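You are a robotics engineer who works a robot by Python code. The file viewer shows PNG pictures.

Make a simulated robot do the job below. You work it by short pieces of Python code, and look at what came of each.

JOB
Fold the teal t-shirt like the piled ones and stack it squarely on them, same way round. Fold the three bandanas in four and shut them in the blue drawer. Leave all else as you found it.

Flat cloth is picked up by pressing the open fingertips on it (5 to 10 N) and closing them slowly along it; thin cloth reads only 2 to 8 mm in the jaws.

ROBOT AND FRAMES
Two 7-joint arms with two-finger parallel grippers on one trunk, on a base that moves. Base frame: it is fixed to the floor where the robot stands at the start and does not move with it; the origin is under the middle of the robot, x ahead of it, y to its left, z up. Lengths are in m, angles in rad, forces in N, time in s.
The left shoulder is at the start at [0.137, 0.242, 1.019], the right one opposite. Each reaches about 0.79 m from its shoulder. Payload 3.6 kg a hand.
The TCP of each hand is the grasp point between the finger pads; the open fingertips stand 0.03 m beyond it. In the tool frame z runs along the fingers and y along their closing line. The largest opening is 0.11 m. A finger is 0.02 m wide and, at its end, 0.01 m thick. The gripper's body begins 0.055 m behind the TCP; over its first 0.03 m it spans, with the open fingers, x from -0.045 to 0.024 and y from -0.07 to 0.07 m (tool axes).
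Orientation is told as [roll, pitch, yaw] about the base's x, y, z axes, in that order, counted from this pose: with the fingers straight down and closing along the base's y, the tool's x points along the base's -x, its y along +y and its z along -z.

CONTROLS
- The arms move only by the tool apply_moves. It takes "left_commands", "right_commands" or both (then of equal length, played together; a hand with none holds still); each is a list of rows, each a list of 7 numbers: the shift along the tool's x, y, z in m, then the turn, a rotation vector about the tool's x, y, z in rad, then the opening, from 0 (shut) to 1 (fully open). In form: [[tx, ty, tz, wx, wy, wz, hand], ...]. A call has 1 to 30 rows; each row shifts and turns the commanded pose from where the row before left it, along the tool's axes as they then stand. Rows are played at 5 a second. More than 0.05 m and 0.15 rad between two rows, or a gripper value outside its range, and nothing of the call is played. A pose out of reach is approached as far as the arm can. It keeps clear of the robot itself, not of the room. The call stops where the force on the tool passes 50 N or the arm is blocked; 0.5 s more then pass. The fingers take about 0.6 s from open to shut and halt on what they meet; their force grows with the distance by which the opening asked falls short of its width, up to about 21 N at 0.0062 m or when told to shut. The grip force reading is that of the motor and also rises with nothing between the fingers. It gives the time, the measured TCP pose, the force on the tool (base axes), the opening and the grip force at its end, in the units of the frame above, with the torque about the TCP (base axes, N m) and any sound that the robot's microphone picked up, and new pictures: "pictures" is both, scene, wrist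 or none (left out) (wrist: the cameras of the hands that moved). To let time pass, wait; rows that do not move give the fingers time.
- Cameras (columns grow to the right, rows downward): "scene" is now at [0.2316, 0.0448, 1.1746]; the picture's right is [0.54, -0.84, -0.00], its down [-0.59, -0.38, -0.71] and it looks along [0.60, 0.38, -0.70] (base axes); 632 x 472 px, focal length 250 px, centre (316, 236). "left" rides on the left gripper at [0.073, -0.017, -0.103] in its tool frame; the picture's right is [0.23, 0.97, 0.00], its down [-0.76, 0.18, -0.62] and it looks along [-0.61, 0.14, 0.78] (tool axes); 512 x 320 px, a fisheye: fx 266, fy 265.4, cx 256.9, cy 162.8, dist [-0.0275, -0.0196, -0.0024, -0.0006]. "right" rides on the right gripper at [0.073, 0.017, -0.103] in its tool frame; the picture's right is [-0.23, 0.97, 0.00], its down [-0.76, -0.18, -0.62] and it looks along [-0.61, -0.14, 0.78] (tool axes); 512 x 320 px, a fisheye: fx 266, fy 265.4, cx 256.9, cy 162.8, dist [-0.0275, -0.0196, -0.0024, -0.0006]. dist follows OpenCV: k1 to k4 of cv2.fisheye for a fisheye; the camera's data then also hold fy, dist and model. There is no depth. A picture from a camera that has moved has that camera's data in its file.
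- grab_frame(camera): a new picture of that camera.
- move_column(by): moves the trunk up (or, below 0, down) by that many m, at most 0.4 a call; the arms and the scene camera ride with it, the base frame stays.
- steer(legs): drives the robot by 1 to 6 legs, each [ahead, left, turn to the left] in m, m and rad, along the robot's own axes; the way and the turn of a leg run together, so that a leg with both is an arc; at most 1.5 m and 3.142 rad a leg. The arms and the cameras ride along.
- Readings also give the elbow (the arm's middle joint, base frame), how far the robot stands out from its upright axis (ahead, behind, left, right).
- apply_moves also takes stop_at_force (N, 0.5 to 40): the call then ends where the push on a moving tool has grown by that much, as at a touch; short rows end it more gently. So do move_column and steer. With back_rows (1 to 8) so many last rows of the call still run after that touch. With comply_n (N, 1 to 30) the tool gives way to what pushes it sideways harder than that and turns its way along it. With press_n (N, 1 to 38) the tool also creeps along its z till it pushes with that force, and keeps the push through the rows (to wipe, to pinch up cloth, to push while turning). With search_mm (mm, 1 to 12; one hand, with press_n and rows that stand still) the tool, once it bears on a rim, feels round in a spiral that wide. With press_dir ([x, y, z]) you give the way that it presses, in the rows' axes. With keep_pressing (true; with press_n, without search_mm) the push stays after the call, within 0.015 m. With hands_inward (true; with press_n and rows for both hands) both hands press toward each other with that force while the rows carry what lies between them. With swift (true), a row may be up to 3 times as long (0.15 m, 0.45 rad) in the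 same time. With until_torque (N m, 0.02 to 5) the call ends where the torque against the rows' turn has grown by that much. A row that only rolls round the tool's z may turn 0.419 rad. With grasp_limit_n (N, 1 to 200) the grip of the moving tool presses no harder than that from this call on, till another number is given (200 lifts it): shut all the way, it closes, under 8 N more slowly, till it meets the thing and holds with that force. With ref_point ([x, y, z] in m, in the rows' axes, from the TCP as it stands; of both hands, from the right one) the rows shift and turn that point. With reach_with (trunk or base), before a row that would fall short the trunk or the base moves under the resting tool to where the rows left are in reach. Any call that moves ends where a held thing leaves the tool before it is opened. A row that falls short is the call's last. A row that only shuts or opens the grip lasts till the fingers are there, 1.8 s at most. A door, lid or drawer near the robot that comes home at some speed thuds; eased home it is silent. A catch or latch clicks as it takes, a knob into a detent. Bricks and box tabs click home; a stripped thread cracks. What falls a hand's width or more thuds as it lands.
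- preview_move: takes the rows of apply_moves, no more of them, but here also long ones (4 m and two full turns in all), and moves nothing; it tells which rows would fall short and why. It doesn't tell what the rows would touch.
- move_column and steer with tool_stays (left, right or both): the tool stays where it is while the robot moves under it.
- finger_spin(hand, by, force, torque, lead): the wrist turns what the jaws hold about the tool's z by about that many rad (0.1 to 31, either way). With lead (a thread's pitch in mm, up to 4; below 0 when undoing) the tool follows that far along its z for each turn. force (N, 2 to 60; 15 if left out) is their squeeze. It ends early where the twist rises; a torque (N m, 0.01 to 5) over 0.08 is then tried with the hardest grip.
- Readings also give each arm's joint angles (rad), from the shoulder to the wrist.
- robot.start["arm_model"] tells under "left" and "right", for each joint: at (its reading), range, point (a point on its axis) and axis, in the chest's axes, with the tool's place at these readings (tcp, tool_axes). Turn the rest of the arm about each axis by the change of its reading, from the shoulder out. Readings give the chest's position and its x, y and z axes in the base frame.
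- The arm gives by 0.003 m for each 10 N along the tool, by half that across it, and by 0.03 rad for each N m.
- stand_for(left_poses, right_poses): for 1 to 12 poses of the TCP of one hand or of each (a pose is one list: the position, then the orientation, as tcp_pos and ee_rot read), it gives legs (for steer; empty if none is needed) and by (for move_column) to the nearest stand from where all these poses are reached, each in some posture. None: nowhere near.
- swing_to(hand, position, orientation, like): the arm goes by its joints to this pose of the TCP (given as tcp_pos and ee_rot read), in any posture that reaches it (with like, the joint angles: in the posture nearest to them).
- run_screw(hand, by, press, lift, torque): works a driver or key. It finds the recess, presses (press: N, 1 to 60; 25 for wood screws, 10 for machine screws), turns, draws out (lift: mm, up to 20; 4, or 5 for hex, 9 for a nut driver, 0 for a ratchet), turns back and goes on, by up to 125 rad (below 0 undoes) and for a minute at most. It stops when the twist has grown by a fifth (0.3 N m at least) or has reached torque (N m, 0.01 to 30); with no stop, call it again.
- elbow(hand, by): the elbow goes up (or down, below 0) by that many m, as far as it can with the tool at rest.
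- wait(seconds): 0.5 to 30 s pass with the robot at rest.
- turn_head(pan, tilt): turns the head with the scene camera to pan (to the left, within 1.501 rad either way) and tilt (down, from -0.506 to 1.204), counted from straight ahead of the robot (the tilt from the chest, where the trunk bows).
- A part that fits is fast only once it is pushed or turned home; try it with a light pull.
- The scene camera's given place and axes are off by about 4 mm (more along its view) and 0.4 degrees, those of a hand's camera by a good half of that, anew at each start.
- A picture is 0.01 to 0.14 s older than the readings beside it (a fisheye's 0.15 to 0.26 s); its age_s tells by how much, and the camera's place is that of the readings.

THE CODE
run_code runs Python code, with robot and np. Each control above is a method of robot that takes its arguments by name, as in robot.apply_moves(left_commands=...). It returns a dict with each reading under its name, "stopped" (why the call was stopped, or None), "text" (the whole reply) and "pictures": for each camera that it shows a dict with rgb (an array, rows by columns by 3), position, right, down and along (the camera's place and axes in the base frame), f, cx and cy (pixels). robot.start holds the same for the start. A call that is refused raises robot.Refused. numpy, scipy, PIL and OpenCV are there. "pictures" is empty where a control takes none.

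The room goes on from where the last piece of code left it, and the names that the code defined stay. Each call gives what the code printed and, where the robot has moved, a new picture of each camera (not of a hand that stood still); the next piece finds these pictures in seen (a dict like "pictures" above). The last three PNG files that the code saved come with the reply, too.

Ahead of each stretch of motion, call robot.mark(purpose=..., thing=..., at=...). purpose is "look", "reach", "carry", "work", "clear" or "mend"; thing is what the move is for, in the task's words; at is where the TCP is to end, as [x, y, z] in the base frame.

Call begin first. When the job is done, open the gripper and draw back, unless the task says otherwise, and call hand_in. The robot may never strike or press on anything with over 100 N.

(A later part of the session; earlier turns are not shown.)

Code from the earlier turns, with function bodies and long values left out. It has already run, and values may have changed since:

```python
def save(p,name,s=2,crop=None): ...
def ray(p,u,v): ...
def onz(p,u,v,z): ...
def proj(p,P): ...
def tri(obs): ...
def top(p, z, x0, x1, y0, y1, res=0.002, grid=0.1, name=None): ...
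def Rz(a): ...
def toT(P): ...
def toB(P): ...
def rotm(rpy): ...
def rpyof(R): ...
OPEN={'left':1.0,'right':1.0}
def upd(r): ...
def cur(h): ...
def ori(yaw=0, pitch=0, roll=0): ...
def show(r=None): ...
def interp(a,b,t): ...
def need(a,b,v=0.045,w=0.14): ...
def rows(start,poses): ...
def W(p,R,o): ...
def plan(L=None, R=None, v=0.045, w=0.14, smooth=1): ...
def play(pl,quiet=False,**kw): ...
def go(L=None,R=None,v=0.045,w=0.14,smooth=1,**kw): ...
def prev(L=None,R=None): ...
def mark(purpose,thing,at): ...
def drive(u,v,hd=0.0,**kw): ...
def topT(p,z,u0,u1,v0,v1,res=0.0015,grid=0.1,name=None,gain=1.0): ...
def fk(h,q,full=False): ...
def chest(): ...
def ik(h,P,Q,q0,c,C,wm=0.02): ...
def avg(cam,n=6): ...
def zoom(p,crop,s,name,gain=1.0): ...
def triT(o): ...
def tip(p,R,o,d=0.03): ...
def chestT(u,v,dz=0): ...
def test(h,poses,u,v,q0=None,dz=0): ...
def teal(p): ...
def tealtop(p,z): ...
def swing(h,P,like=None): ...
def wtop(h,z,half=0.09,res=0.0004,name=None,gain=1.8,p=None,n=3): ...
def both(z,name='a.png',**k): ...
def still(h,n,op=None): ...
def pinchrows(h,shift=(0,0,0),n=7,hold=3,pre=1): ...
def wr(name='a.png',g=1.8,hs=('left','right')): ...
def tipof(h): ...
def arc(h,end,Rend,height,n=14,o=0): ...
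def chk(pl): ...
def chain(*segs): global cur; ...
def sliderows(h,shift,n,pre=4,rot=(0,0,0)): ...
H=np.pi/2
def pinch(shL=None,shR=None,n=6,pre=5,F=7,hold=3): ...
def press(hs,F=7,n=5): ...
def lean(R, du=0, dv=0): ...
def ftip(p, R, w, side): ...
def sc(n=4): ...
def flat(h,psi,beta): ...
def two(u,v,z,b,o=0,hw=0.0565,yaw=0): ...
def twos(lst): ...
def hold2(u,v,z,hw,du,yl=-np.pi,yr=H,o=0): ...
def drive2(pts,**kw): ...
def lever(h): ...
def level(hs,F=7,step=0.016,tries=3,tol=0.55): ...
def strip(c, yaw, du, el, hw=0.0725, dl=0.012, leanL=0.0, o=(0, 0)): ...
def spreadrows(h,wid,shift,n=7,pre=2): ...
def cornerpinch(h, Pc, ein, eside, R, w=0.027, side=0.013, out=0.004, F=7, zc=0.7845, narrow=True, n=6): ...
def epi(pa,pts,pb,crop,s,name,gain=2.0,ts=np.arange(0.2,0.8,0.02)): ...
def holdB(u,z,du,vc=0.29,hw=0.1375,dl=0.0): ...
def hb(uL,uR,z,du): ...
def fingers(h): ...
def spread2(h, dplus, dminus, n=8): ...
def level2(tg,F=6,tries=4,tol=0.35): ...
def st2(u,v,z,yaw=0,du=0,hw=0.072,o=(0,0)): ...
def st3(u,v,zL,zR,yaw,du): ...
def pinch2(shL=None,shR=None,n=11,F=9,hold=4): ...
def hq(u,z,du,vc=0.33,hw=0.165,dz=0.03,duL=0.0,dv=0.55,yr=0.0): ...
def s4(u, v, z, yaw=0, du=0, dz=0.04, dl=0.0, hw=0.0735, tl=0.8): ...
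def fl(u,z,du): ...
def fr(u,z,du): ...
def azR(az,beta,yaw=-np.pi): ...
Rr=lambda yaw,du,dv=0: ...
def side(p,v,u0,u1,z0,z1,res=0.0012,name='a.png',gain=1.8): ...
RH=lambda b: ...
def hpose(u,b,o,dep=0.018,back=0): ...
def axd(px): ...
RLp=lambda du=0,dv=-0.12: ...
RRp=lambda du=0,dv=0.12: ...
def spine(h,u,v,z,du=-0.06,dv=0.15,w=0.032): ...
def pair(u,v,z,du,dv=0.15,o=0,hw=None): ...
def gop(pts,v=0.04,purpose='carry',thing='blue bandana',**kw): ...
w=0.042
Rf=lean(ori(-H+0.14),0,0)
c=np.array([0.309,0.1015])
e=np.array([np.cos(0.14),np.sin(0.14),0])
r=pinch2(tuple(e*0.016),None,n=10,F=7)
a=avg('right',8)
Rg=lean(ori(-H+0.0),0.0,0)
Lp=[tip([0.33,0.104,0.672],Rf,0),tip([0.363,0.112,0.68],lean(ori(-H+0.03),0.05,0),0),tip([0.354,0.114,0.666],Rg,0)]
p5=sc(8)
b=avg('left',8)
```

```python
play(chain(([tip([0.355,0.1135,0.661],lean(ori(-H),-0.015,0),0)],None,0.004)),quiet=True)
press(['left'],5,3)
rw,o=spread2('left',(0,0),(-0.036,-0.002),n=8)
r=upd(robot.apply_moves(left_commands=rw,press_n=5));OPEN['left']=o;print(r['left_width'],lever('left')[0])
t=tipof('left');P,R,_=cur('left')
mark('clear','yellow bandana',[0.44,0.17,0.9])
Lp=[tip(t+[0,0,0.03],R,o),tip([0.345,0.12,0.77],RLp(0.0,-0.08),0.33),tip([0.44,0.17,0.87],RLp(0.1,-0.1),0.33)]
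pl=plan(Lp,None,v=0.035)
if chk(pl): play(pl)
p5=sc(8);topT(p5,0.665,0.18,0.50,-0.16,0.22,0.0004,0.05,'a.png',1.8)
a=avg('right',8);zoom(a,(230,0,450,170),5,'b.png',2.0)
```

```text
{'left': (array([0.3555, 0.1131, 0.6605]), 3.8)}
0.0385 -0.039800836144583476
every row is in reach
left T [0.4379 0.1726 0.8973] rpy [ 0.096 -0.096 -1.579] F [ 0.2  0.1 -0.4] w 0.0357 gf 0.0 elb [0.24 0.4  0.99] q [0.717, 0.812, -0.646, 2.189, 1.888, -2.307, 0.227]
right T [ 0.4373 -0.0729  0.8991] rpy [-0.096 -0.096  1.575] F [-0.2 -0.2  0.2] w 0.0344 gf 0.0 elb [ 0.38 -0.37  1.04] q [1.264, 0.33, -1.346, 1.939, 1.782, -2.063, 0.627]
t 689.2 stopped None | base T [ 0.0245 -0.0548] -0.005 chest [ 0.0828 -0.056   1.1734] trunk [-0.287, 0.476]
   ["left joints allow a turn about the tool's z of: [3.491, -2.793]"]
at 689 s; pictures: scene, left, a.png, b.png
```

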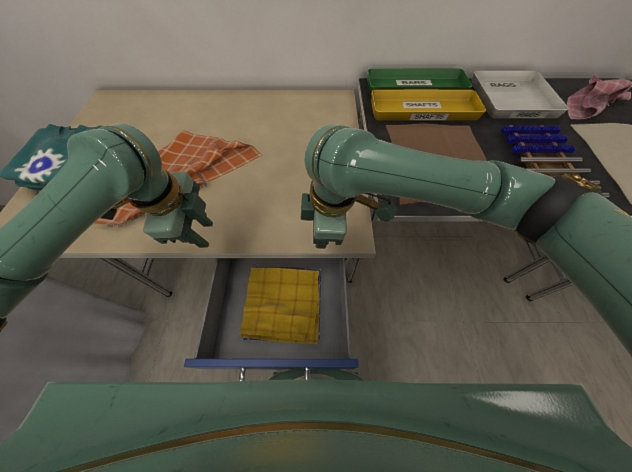

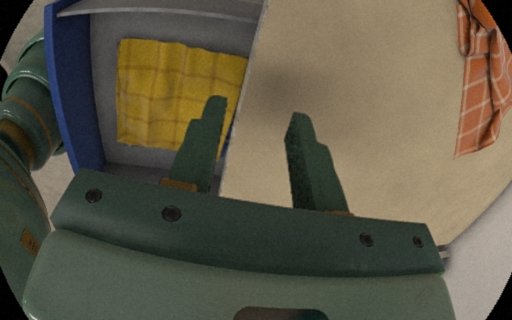

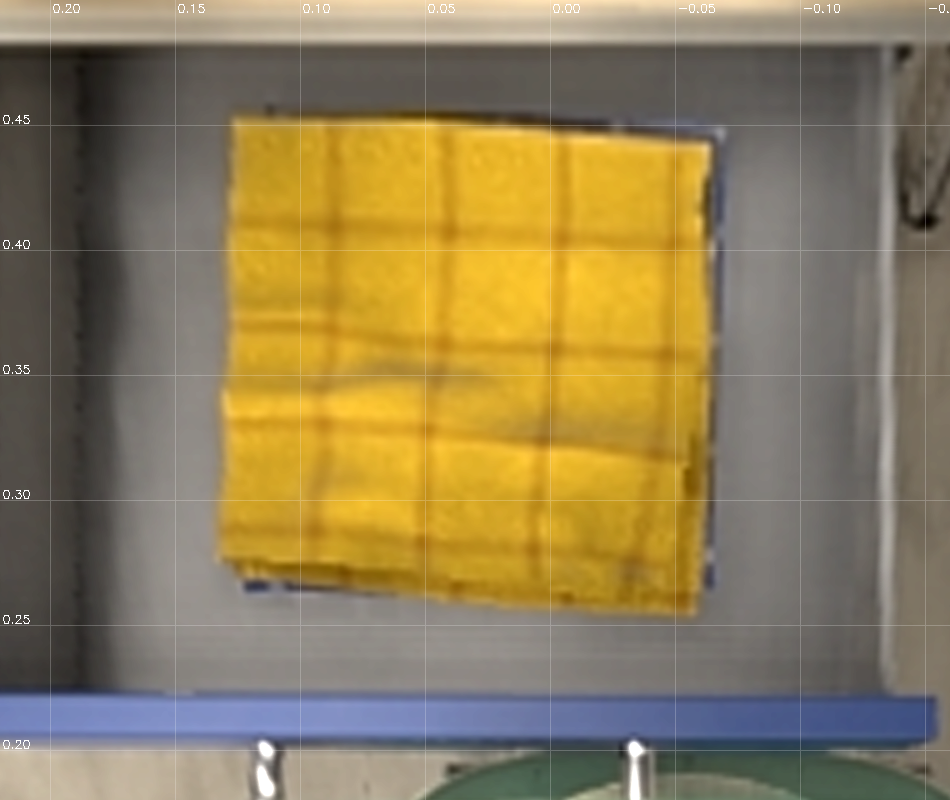

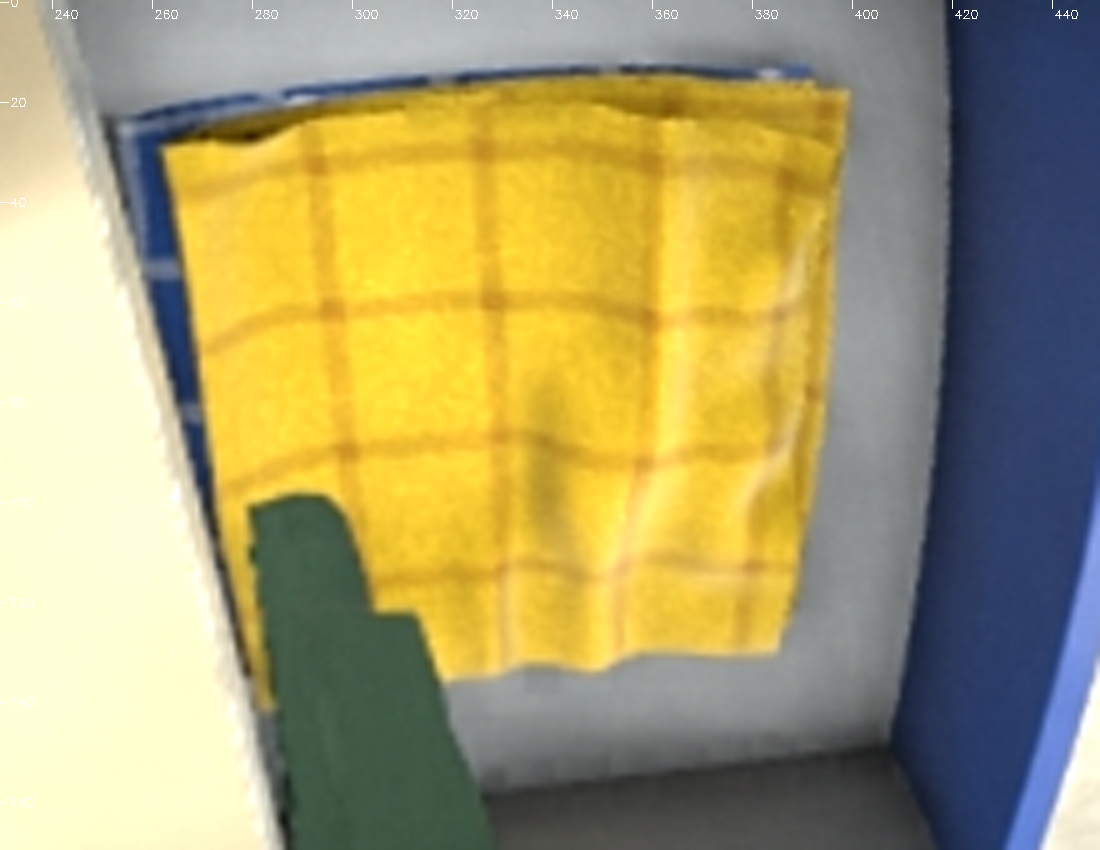

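```python
mark('reach','orange bandana',[0.48,0.38,0.9])
drive2([(0.02,0.28),(0.07,0.385)])
Rp=[tip([0.51,0.42,0.86],lean(ori(0.7),0.05,0.05),0.33),tip([0.54,0.485,0.825],ori(-0.09),0.038/0.11)]
Lp=[tip([0.47,0.66,0.92],lean(ori(-1.9),0.15,-0.05),0.33),tip([0.48,0.72,0.95],lean(ori(-2.3),0.2,0),0.038/0.11)]
pl=plan(Lp,Rp)
if chk(pl):
    mark('reach','orange bandana',Rp[-1][0]);play(pl)
    wtop('right',0.782,half=0.08,res=0.00025,name='a.png',gain=1.6)
```

```text
left T [0.4834 0.6161 0.8961] rpy [ 0.094 -0.099 -1.577] F [0.6 0.1 0. ] w 0.0357 gf 0.0 elb [0.29 0.84 0.99] q [0.716, 0.813, -0.648, 2.19, 1.888, -2.306, 0.229]
right T [0.4838 0.3711 0.8989] rpy [-0.094 -0.093  1.575] F [0.2 0.4 0.1] w 0.0344 gf 0.2 elb [0.42 0.07 1.04] q [1.265, 0.33, -1.347, 1.939, 1.784, -2.065, 0.627]
t 692.4 stopped None | base T [0.0685 0.3801] 0.001 chest [0.1295 0.3879 1.1734] trunk [-0.287, 0.476]
every row is in reach
left T [0.4725 0.7175 0.9813] rpy [ 0.147  0.136 -2.287] F [ 0.3 -0.6 -0.3] w 0.0357 gf 0.0 elb [0.24 0.9  1.05] q [0.648, 1.091, -0.304, 2.293, 2.14, -2.41, -0.571]
right T [0.5376 0.4825 0.8561] rpy [ 0.    -0.002 -0.087] F [-0.  -0.1  0.1] w 0.0374 gf 0.1 elb [0.43 0.21 1.07] q [1.372, -0.134, -1.497, 1.173, 1.791, -1.871, 1.981]
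t 695.8 stopped None | base T [0.0681 0.3803] 0.001 chest [0.1277 0.3845 1.1737] trunk [-0.287, 0.476]
   ["left joints allow a turn about the tool's z of: [2.618, -3.665]", "right joints allow a turn about the tool's z of: [1.047, -4.887]"]
at 696 s; pictures: scene, right, left, a.png
```

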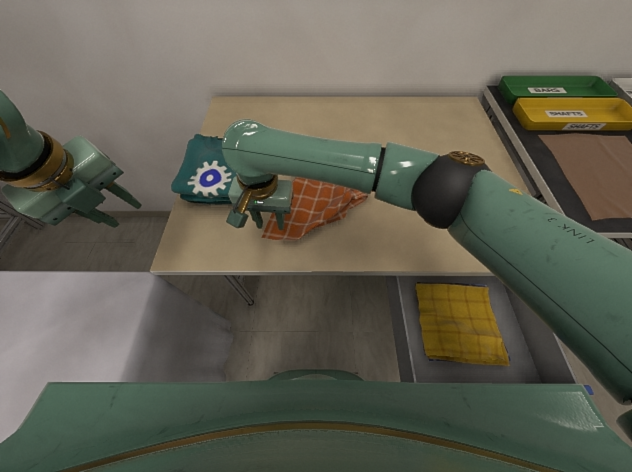

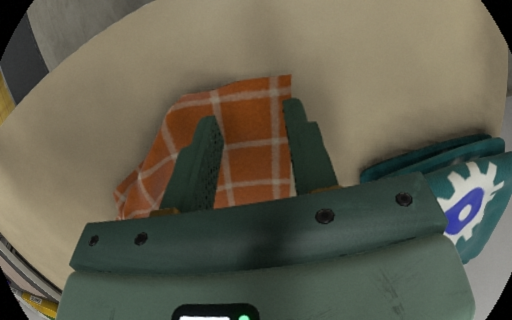

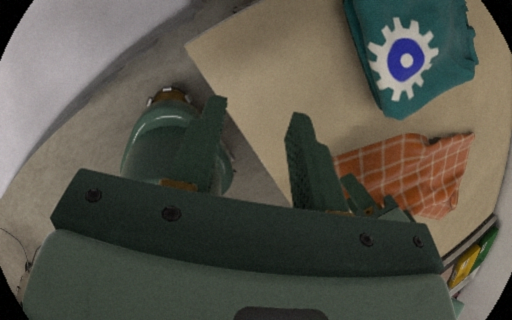

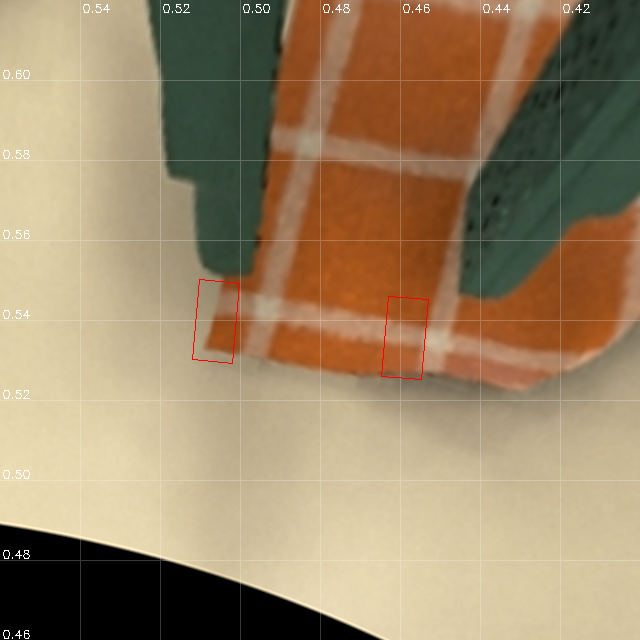

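```python
def cpose(Pc,ein,eside,R,w,z,out=0.006,side=0.014):
    f=np.array([Pc[0],Pc[1],z])+np.array([*ein,0])*out+np.array([*eside,0])*side
    return ftip(f,R,w,-np.array([*ein,0]))
ein=np.array([-0.2,-0.98]);es=np.array([0.98,-0.2]);R2=ori(-0.2);w=0.038
Rp=[cpose((0.533,0.509),ein,es,R2,w,0.80),cpose((0.533,0.509),ein,es,R2,w,0.7825)]
mark('reach','orange bandana',Rp[-1][0])
play(chain((None,Rp,0.014)),quiet=True)
r=press(['right'],8,4)
if r['right_force'][2]<5: r=press(['right'],8,3)
level2({'right':0.0},F=8,tries=3,tol=0.45)
r=pinch2(None,(ein[0]*0.008,ein[1]*0.008,0),n=10,F=8);wr('a.png',1.6,('right',))
```

```text
{'right': (array([0.5418, 0.4771, 0.78  ]), 8.9)}
levers {'right': -0.57} {'right': 8.9}
levers {'right': 0.01} {'right': 6.2}
left T [0.472  0.7174 0.9815] rpy [ 0.147  0.136 -2.288] F [ 0.2 -0.6 -0.2] w 0.0357 gf 0.1 elb [0.24 0.9  1.05] q [0.648, 1.091, -0.304, 2.293, 2.138, -2.41, -0.569]
right T [0.5397 0.4706 0.8099] rpy [-0.002 -0.004 -0.207] F [0.5 1.4 8.4] w 0.0022 gf 9.5 elb [0.42 0.21 1.04] q [1.292, -0.12, -1.527, 1.121, 1.681, -1.772, 2.009]
t 708.4 stopped None | base T [0.0681 0.3803] 0.001 chest [0.1272 0.3843 1.1738] trunk [-0.287, 0.476]
   ["right joints allow a turn about the tool's z of: [1.047, -4.887]"]
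at 708 s; pictures: scene, right, a.png
```

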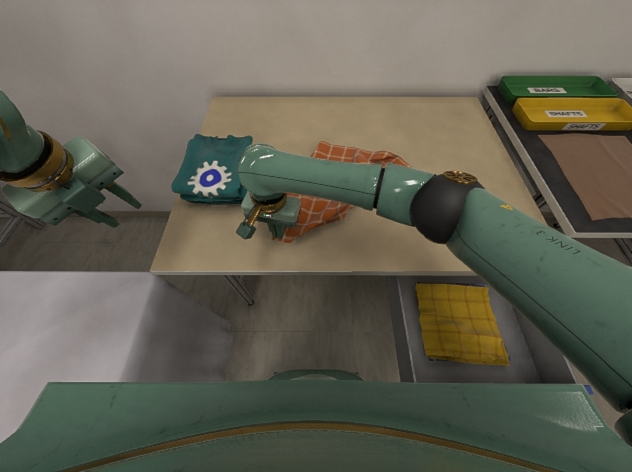

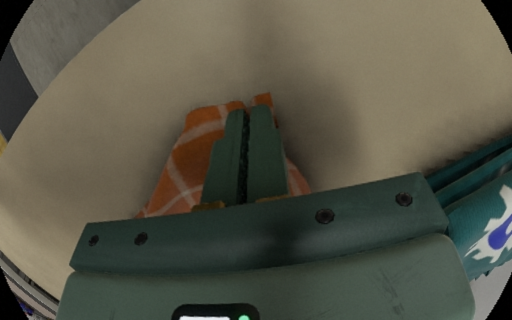

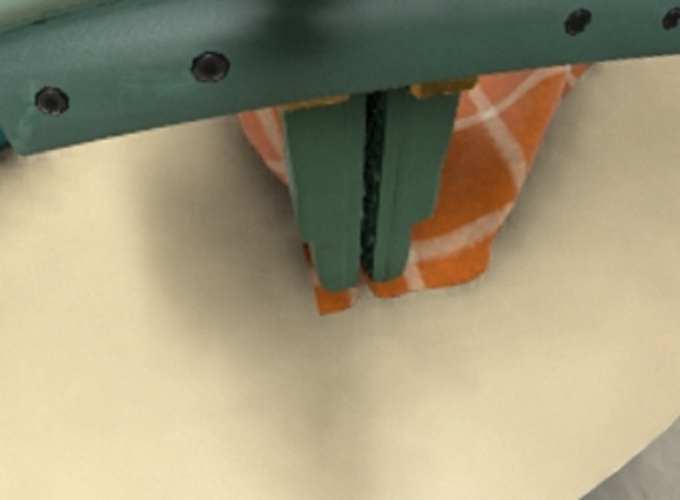

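```python
Rp=[tip([0.525,0.46,0.82],ori(-0.1),0),tip([0.44,0.39,0.85],lean(ori(0.3),-0.1,0),0),tip([0.385,0.26,0.86],lean(ori(0.75),-0.28,0),0)]
Lp=[tip([0.49,0.715,0.95],lean(ori(-2.35),0.2,0),0.345),tip([0.55,0.65,0.94],lean(ori(-2.65),0.2,-0.05),0.345),tip([0.62,0.49,0.90],lean(ori(-3.0),0.25,-0.1),0.345)]
pl=plan(Lp,Rp,v=0.03)
if chk(pl):
    mark('work','orange bandana',Rp[-1][0]);play(pl)
    p6=sc(6);zoom(p6,(230,110,470,300),5,'a.png',1.4);b=avg('left',5);topT(b,0.783,0.5,0.9,0.1,0.56,0.0005,0.05,'b.png',2.0)
```

```text
every row is in reach
left T [0.6124 0.4914 0.9288] rpy [ 0.138  0.232 -2.989] F [-0.1  0.  -0.3] w 0.0357 gf 0.0 elb [0.39 0.7  0.98] q [0.986, 0.288, -0.714, 1.716, 1.593, -2.393, -1.269]
right T [0.3945 0.2582 0.8871] rpy [0.195 0.204 0.776] F [-0.1 -0.1  0.1] w 0.0021 gf 9.4 elb [ 0.39 -0.03  1.06] q [1.293, 0.654, -1.443, 2.15, 2.173, -2.049, 1.415]
t 711.5 stopped None | base T [0.068  0.3803] 0.001 chest [0.1279 0.384  1.1738] trunk [-0.287, 0.476]
   ["left joints allow a turn about the tool's z of: [1.745, -4.189]", "right joints allow a turn about the tool's z of: [2.269, -4.887]"]
at 712 s; pictures: scene, right, left, a.png, b.png
```

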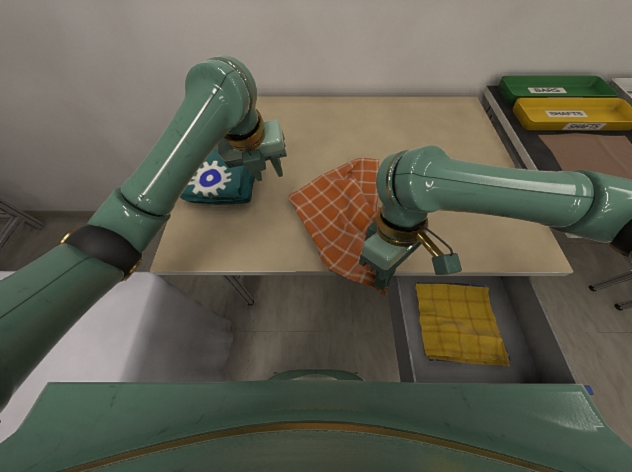

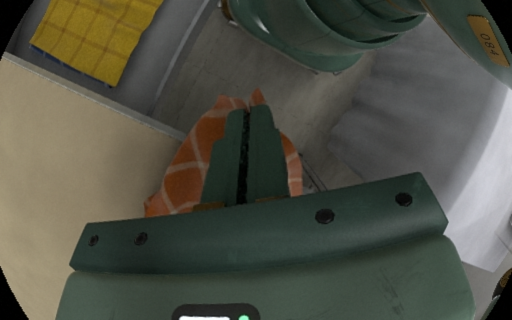

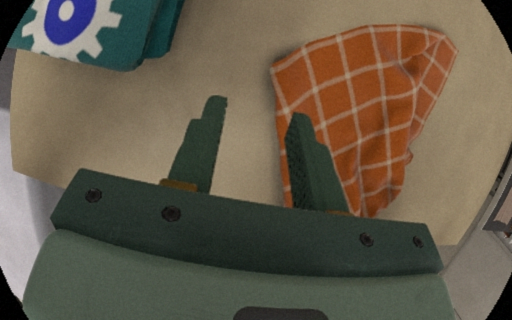

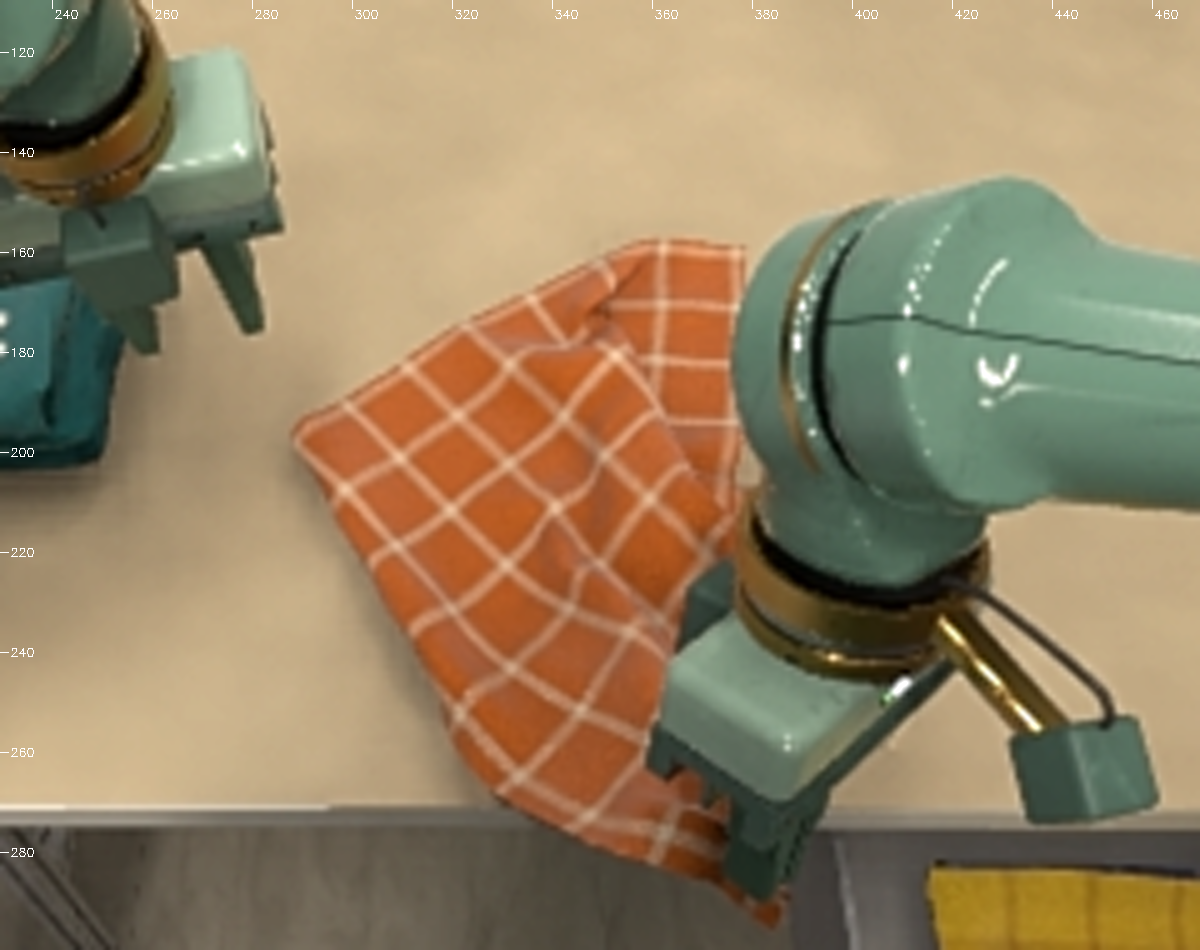

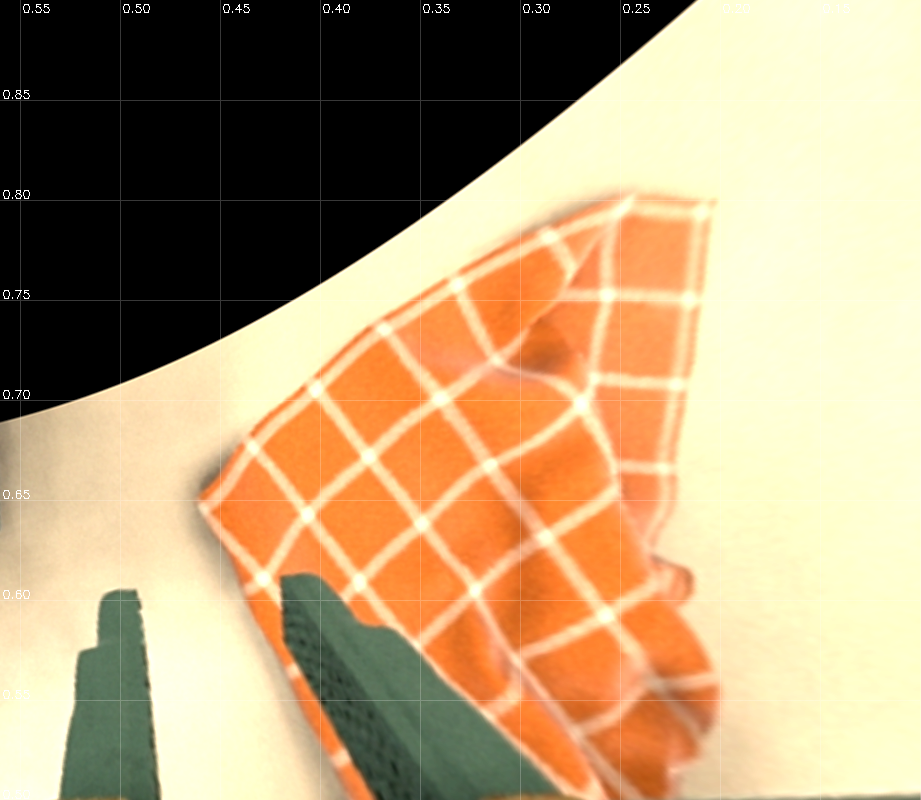

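```python
ein=np.array([0.68,-0.733]);es=np.array([-0.733,-0.68]);R3=lean(ori(-2.39),0.0,0.0)
Lp=[cpose((0.65,0.463),ein,es,R3,0.038,0.822)]
if chk(plan(Lp,None)) and 'short' not in prev([cpose((0.65,0.463),ein,es,R3,0.038,0.778)],None)['text']:
    mark('reach','orange bandana',Lp[-1][0]);go(Lp,None,v=0.03)
    wtop('left',0.783,half=0.08,res=0.00025,name='a.png',gain=1.8);wr('b.png',1.8,('left',))
```

```text
every row is in reach
every row is in reach
left T [0.6608 0.4324 0.8528] rpy [-0.001 -0.002 -2.387] F [ 0.5  0.2 -0.1] w 0.0357 gf 0.0 elb [0.42 0.59 1.02] q [1.155, -0.047, -0.773, 0.925, 1.367, -2.162, -0.995]
right T [0.3948 0.2585 0.8871] rpy [0.195 0.206 0.774] F [-0.2 -0.1  0.2] w 0.0021 gf 9.4 elb [ 0.39 -0.02  1.06] q [1.295, 0.653, -1.445, 2.149, 2.173, -2.049, 1.419]
t 713.3 stopped None | base T [0.0681 0.3803] 0.001 chest [0.1278 0.3838 1.1738] trunk [-0.287, 0.476]
   ["left joints allow a turn about the tool's z of: [1.92, -4.363]"]
at 713 s; pictures: scene, left, a.png, b.png
```

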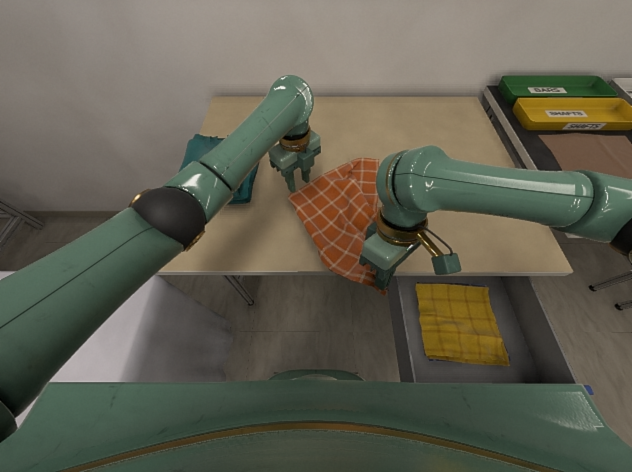

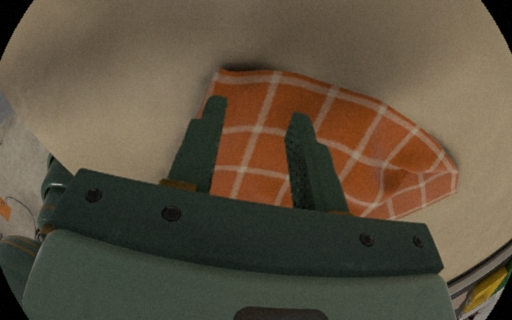

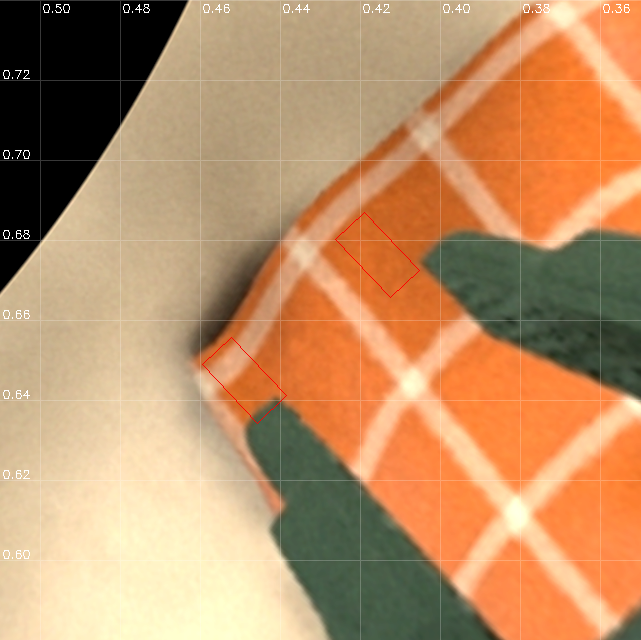

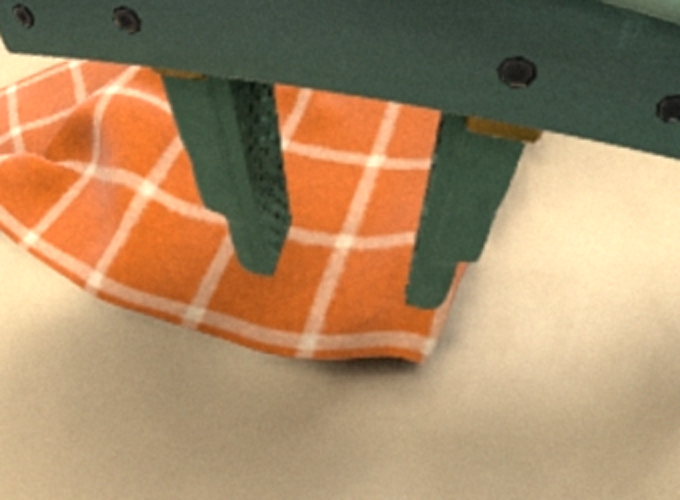

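```python
Pc=np.array([0.652,0.465])
Lp=[cpose(Pc,ein,es,R3,0.038,0.798,out=0.002),cpose(Pc,ein,es,R3,0.038,0.7835,out=0.011)]
play(chain((Lp[:1],None,0.014),(Lp[1:],None,0.005)),quiet=True)
r=press(['left'],8,4)
if r['left_force'][2]<5: r=press(['left'],8,3)
wr('b.png',1.8,('left',));wtop('left',0.782,half=0.06,res=0.0002,name='a.png',gain=1.8);print(lever('left')[0])
```

```text
{'left': (array([0.6663, 0.4294, 0.7818]), 8.2)}
-0.9680852047834873
at 716 s; pictures: scene, left, b.png, a.png
```

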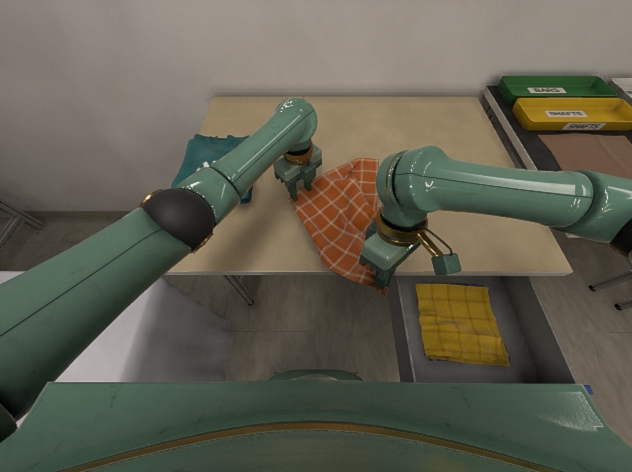

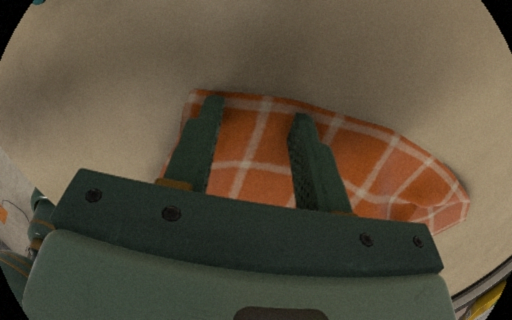

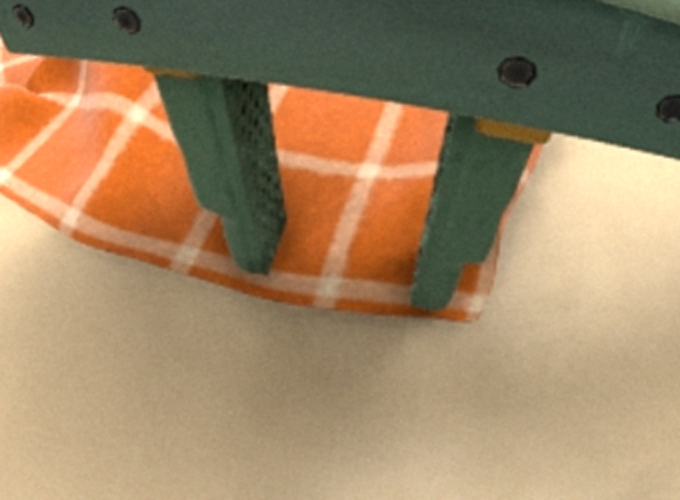

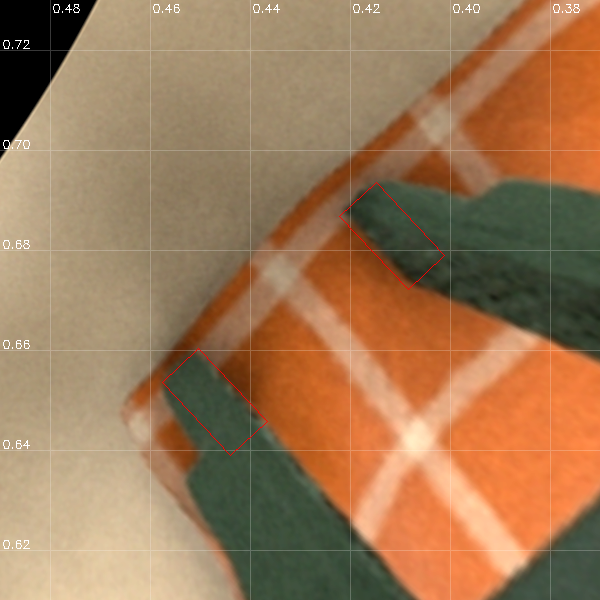

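```python
level2({'left':0.0},F=8,tries=3,tol=0.45)
r=pinch2((ein[0]*0.006,ein[1]*0.006,0),None,n=10,F=8);wr('a.png',1.6)
```

```text
levers {'left': -0.97} {'left': 8.2}
levers {'left': -0.35} {'left': 6.9}
left T [0.6705 0.425  0.8119] rpy [-0.015  0.007 -2.394] F [0.1 0.3 7.2] w 0.0022 gf 11.2 elb [0.42 0.56 1.03] q [1.194, -0.129, -0.819, 0.653, 1.223, -1.904, -1.206]
right T [0.3942 0.2584 0.8873] rpy [0.195 0.206 0.774] F [-0.1 -0.1  0.1] w 0.0021 gf 9.3 elb [ 0.39 -0.02  1.06] q [1.295, 0.653, -1.445, 2.149, 2.173, -2.049, 1.417]
t 726.5 stopped None | base T [0.0681 0.3803] 0.001 chest [0.1273 0.384  1.1736] trunk [-0.287, 0.476]
   ["left joints allow a turn about the tool's z of: [1.745, -4.363]"]
at 727 s; pictures: scene, left, a.png
```

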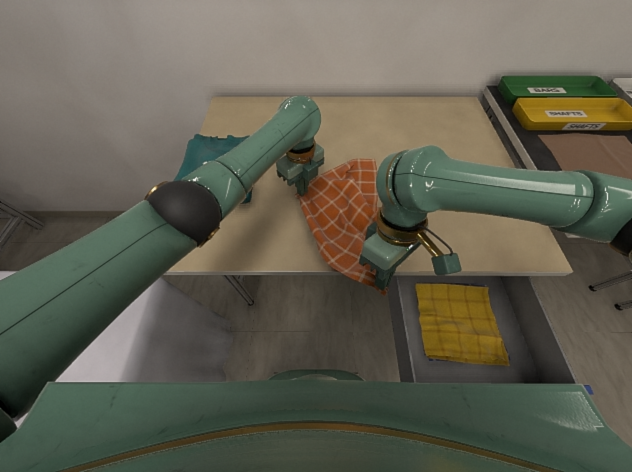

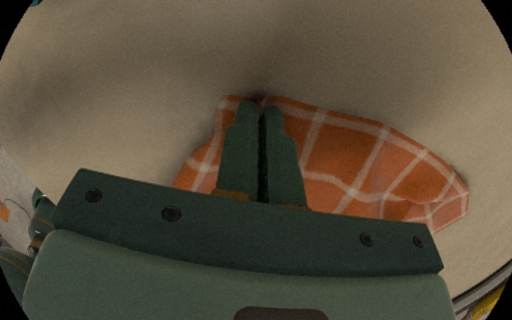

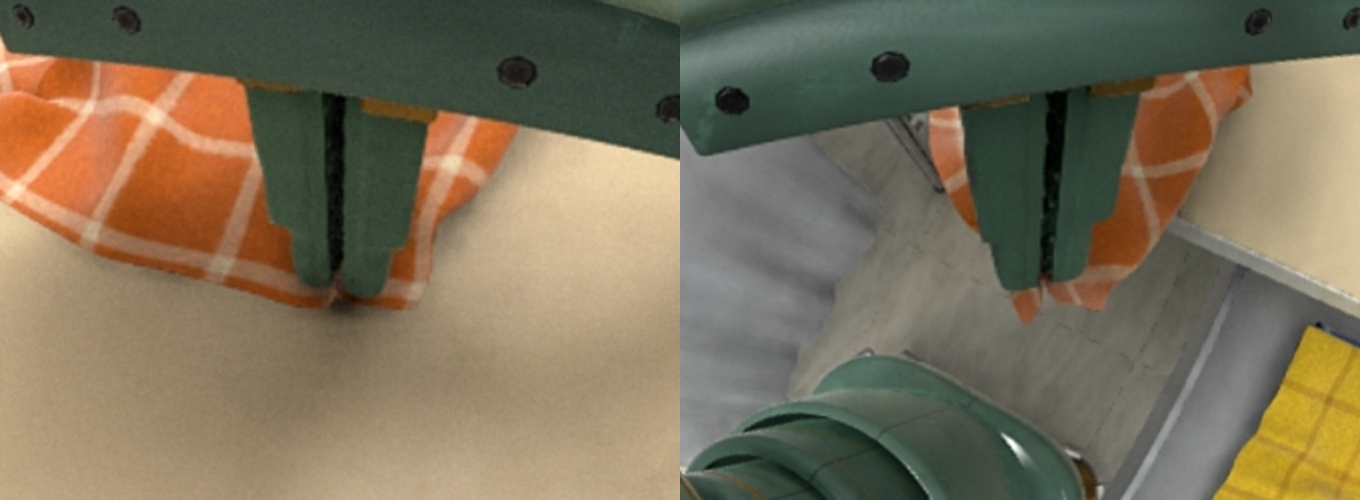

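```python
def h2(u,z,du,vc=0.325,hw=0.165,dv=0.0,dz=0.012,duL=0.0,o=0):
    # dz: the left hand (shorter free length) is that much lower; duL: its shift along u
    return tip([u+duL,vc+hw,z-dz],lean(ori(-H),du,-dv),o),tip([u+0.006,vc-hw,z],lean(ori(H),du,dv),o)
Lp=[tip([0.655,0.43,0.83],lean(ori(-2.35),0,0),0),tip([0.585,0.475,0.96],lean(ori(-1.95),0.1,-0.05),0),h2(0.49,1.13,0.25,dv=0.1)[0]]
Rp=[tip([0.39,0.25,0.875],lean(ori(0.8),-0.25,0),0),tip([0.44,0.19,0.98],lean(ori(1.2),0.0,0.05),0),h2(0.49,1.13,0.25,dv=0.1)[1]]
pl=plan(Lp,Rp,v=0.035)
print(max(np.linalg.norm((a[0]+a[1][:,2]*0.03)-(b[0]+b[1][:,2]*0.03)) for a,b in zip(pl['left'],pl['right'])))
nxt=[h2(0.40,1.11,0.1,dv=0.15),h2(0.40,1.06,0.0,dv=0.15),h2(0.475,1.0,0.0,dv=0.1),h2(0.58,0.935,0.1),h2(0.705,0.89,0.2),h2(0.60,0.86,0.3),h2(0.50,0.79,0)]
prev(pl['left']+[x[0] for x in nxt],pl['right']+[x[1] for x in nxt])
if chk(pl):
    mark('work','orange bandana',Rp[-1][0]);play(pl)
    p6=sc(4);save(p6,'a.png',2);wr('b.png',1.6)
```

```text
0.33215496965225677
every row is in reach
every row is in reach
left T [0.4817 0.4933 1.1428] rpy [ 0.25  -0.099 -1.582] F [-0.1 -0.2 -0.5] w 0.0022 gf 11.1 elb [0.42 0.78 1.22] q [1.855, 0.599, -1.15, 2.115, 2.513, -2.302, 0.799]
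right T [0.4906 0.1566 1.1584] rpy [-0.243 -0.101  1.584] F [-0.4 -0.4  0. ] w 0.0021 gf 9.2 elb [ 0.35 -0.1   1.21] q [1.834, 0.953, -1.066, 2.122, 2.627, -2.349, 0.503]
t 729.6 stopped None | base T [0.068  0.3803] 0.001 chest [0.1276 0.384  1.1735] trunk [-0.287, 0.476]
   ["left joints allow a turn about the tool's z of: [4.189, -3.142]", "right joints allow a turn about the tool's z of: [3.142, -3.84]"]
at 731 s; pictures: scene, right, left, a.png, b.png
```

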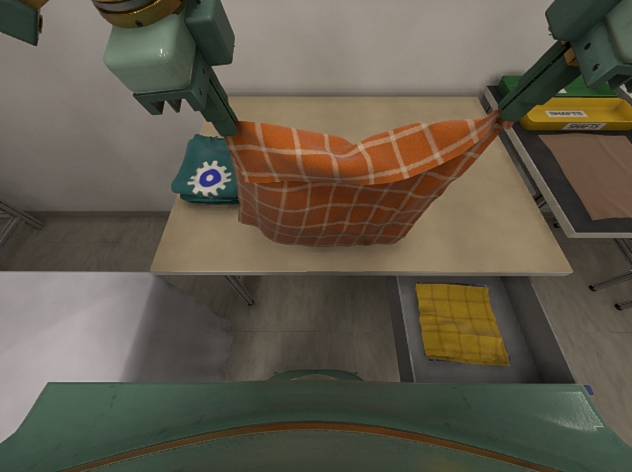

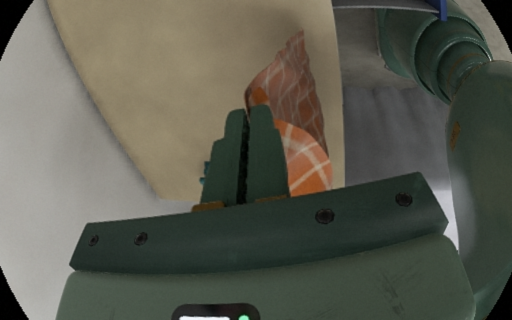

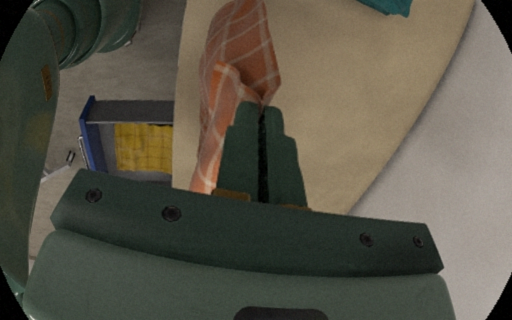

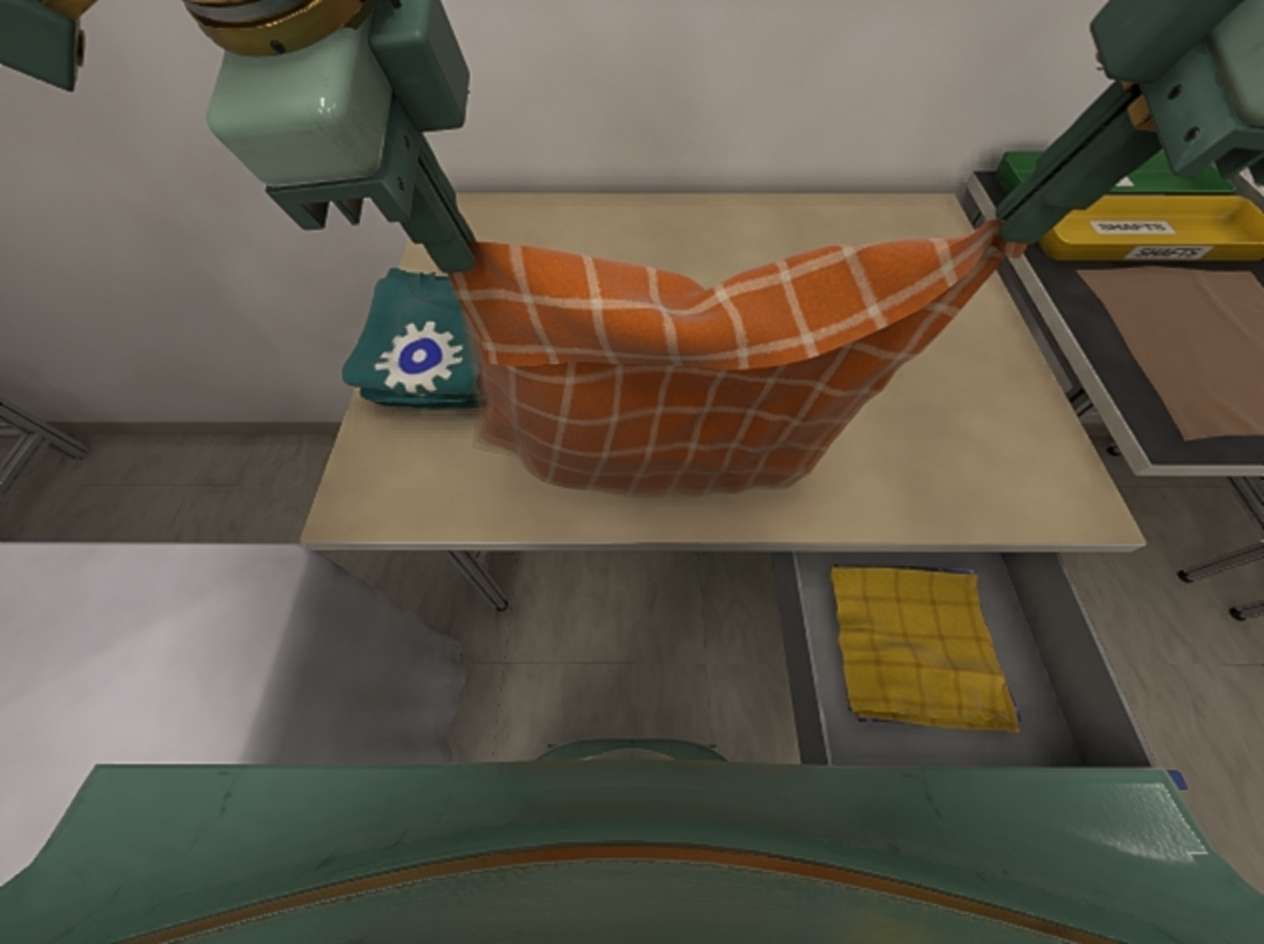

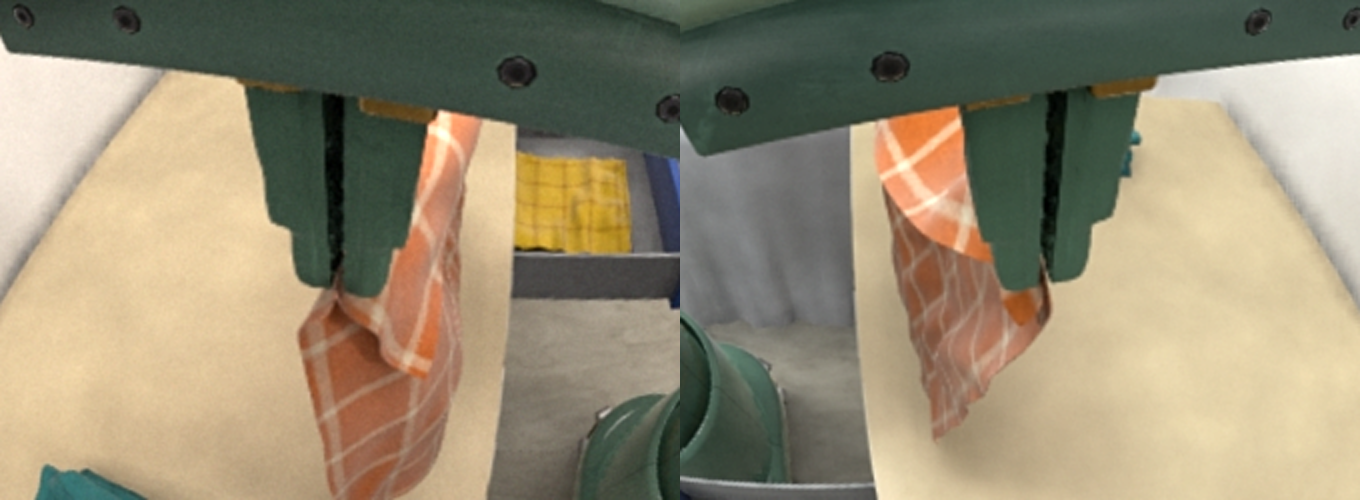

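```python
p6=sc(6);a=avg('right',6);b=avg('left',6)
zoom(p6,(205,100,345,250),7,'a.png',1.6);zoom(b,(180,0,310,200),5,'b.png',2.2);zoom(a,(220,10,350,200),5,'c.png',1.8)
X,e=triT([(p6,245,181.5),(b,215,61)]);print(X,e,tipof('left'),np.linalg.norm(X-tipof('left')))
X,e=triT([(p6,510,127),(a,257,88)]);print(X,e,tipof('right'),np.linalg.norm(X-tipof('right')))
X,e=triT([(p6,397,243),(a,303,31)]);print('low R',X,e)
```

```text
[0.4736 0.4893 1.0409] [0.0025, 0.0025] [0.4891 0.4904 1.1139] 0.0746236551758902
[0.4964 0.1438 1.1181] [0.0008, 0.0008] [0.4977 0.1597 1.1294] 0.019573868598641495
low R [0.4973 0.203  0.8206] [0.0056, 0.0056]
at 731 s; pictures: a.png, b.png, c.png
```

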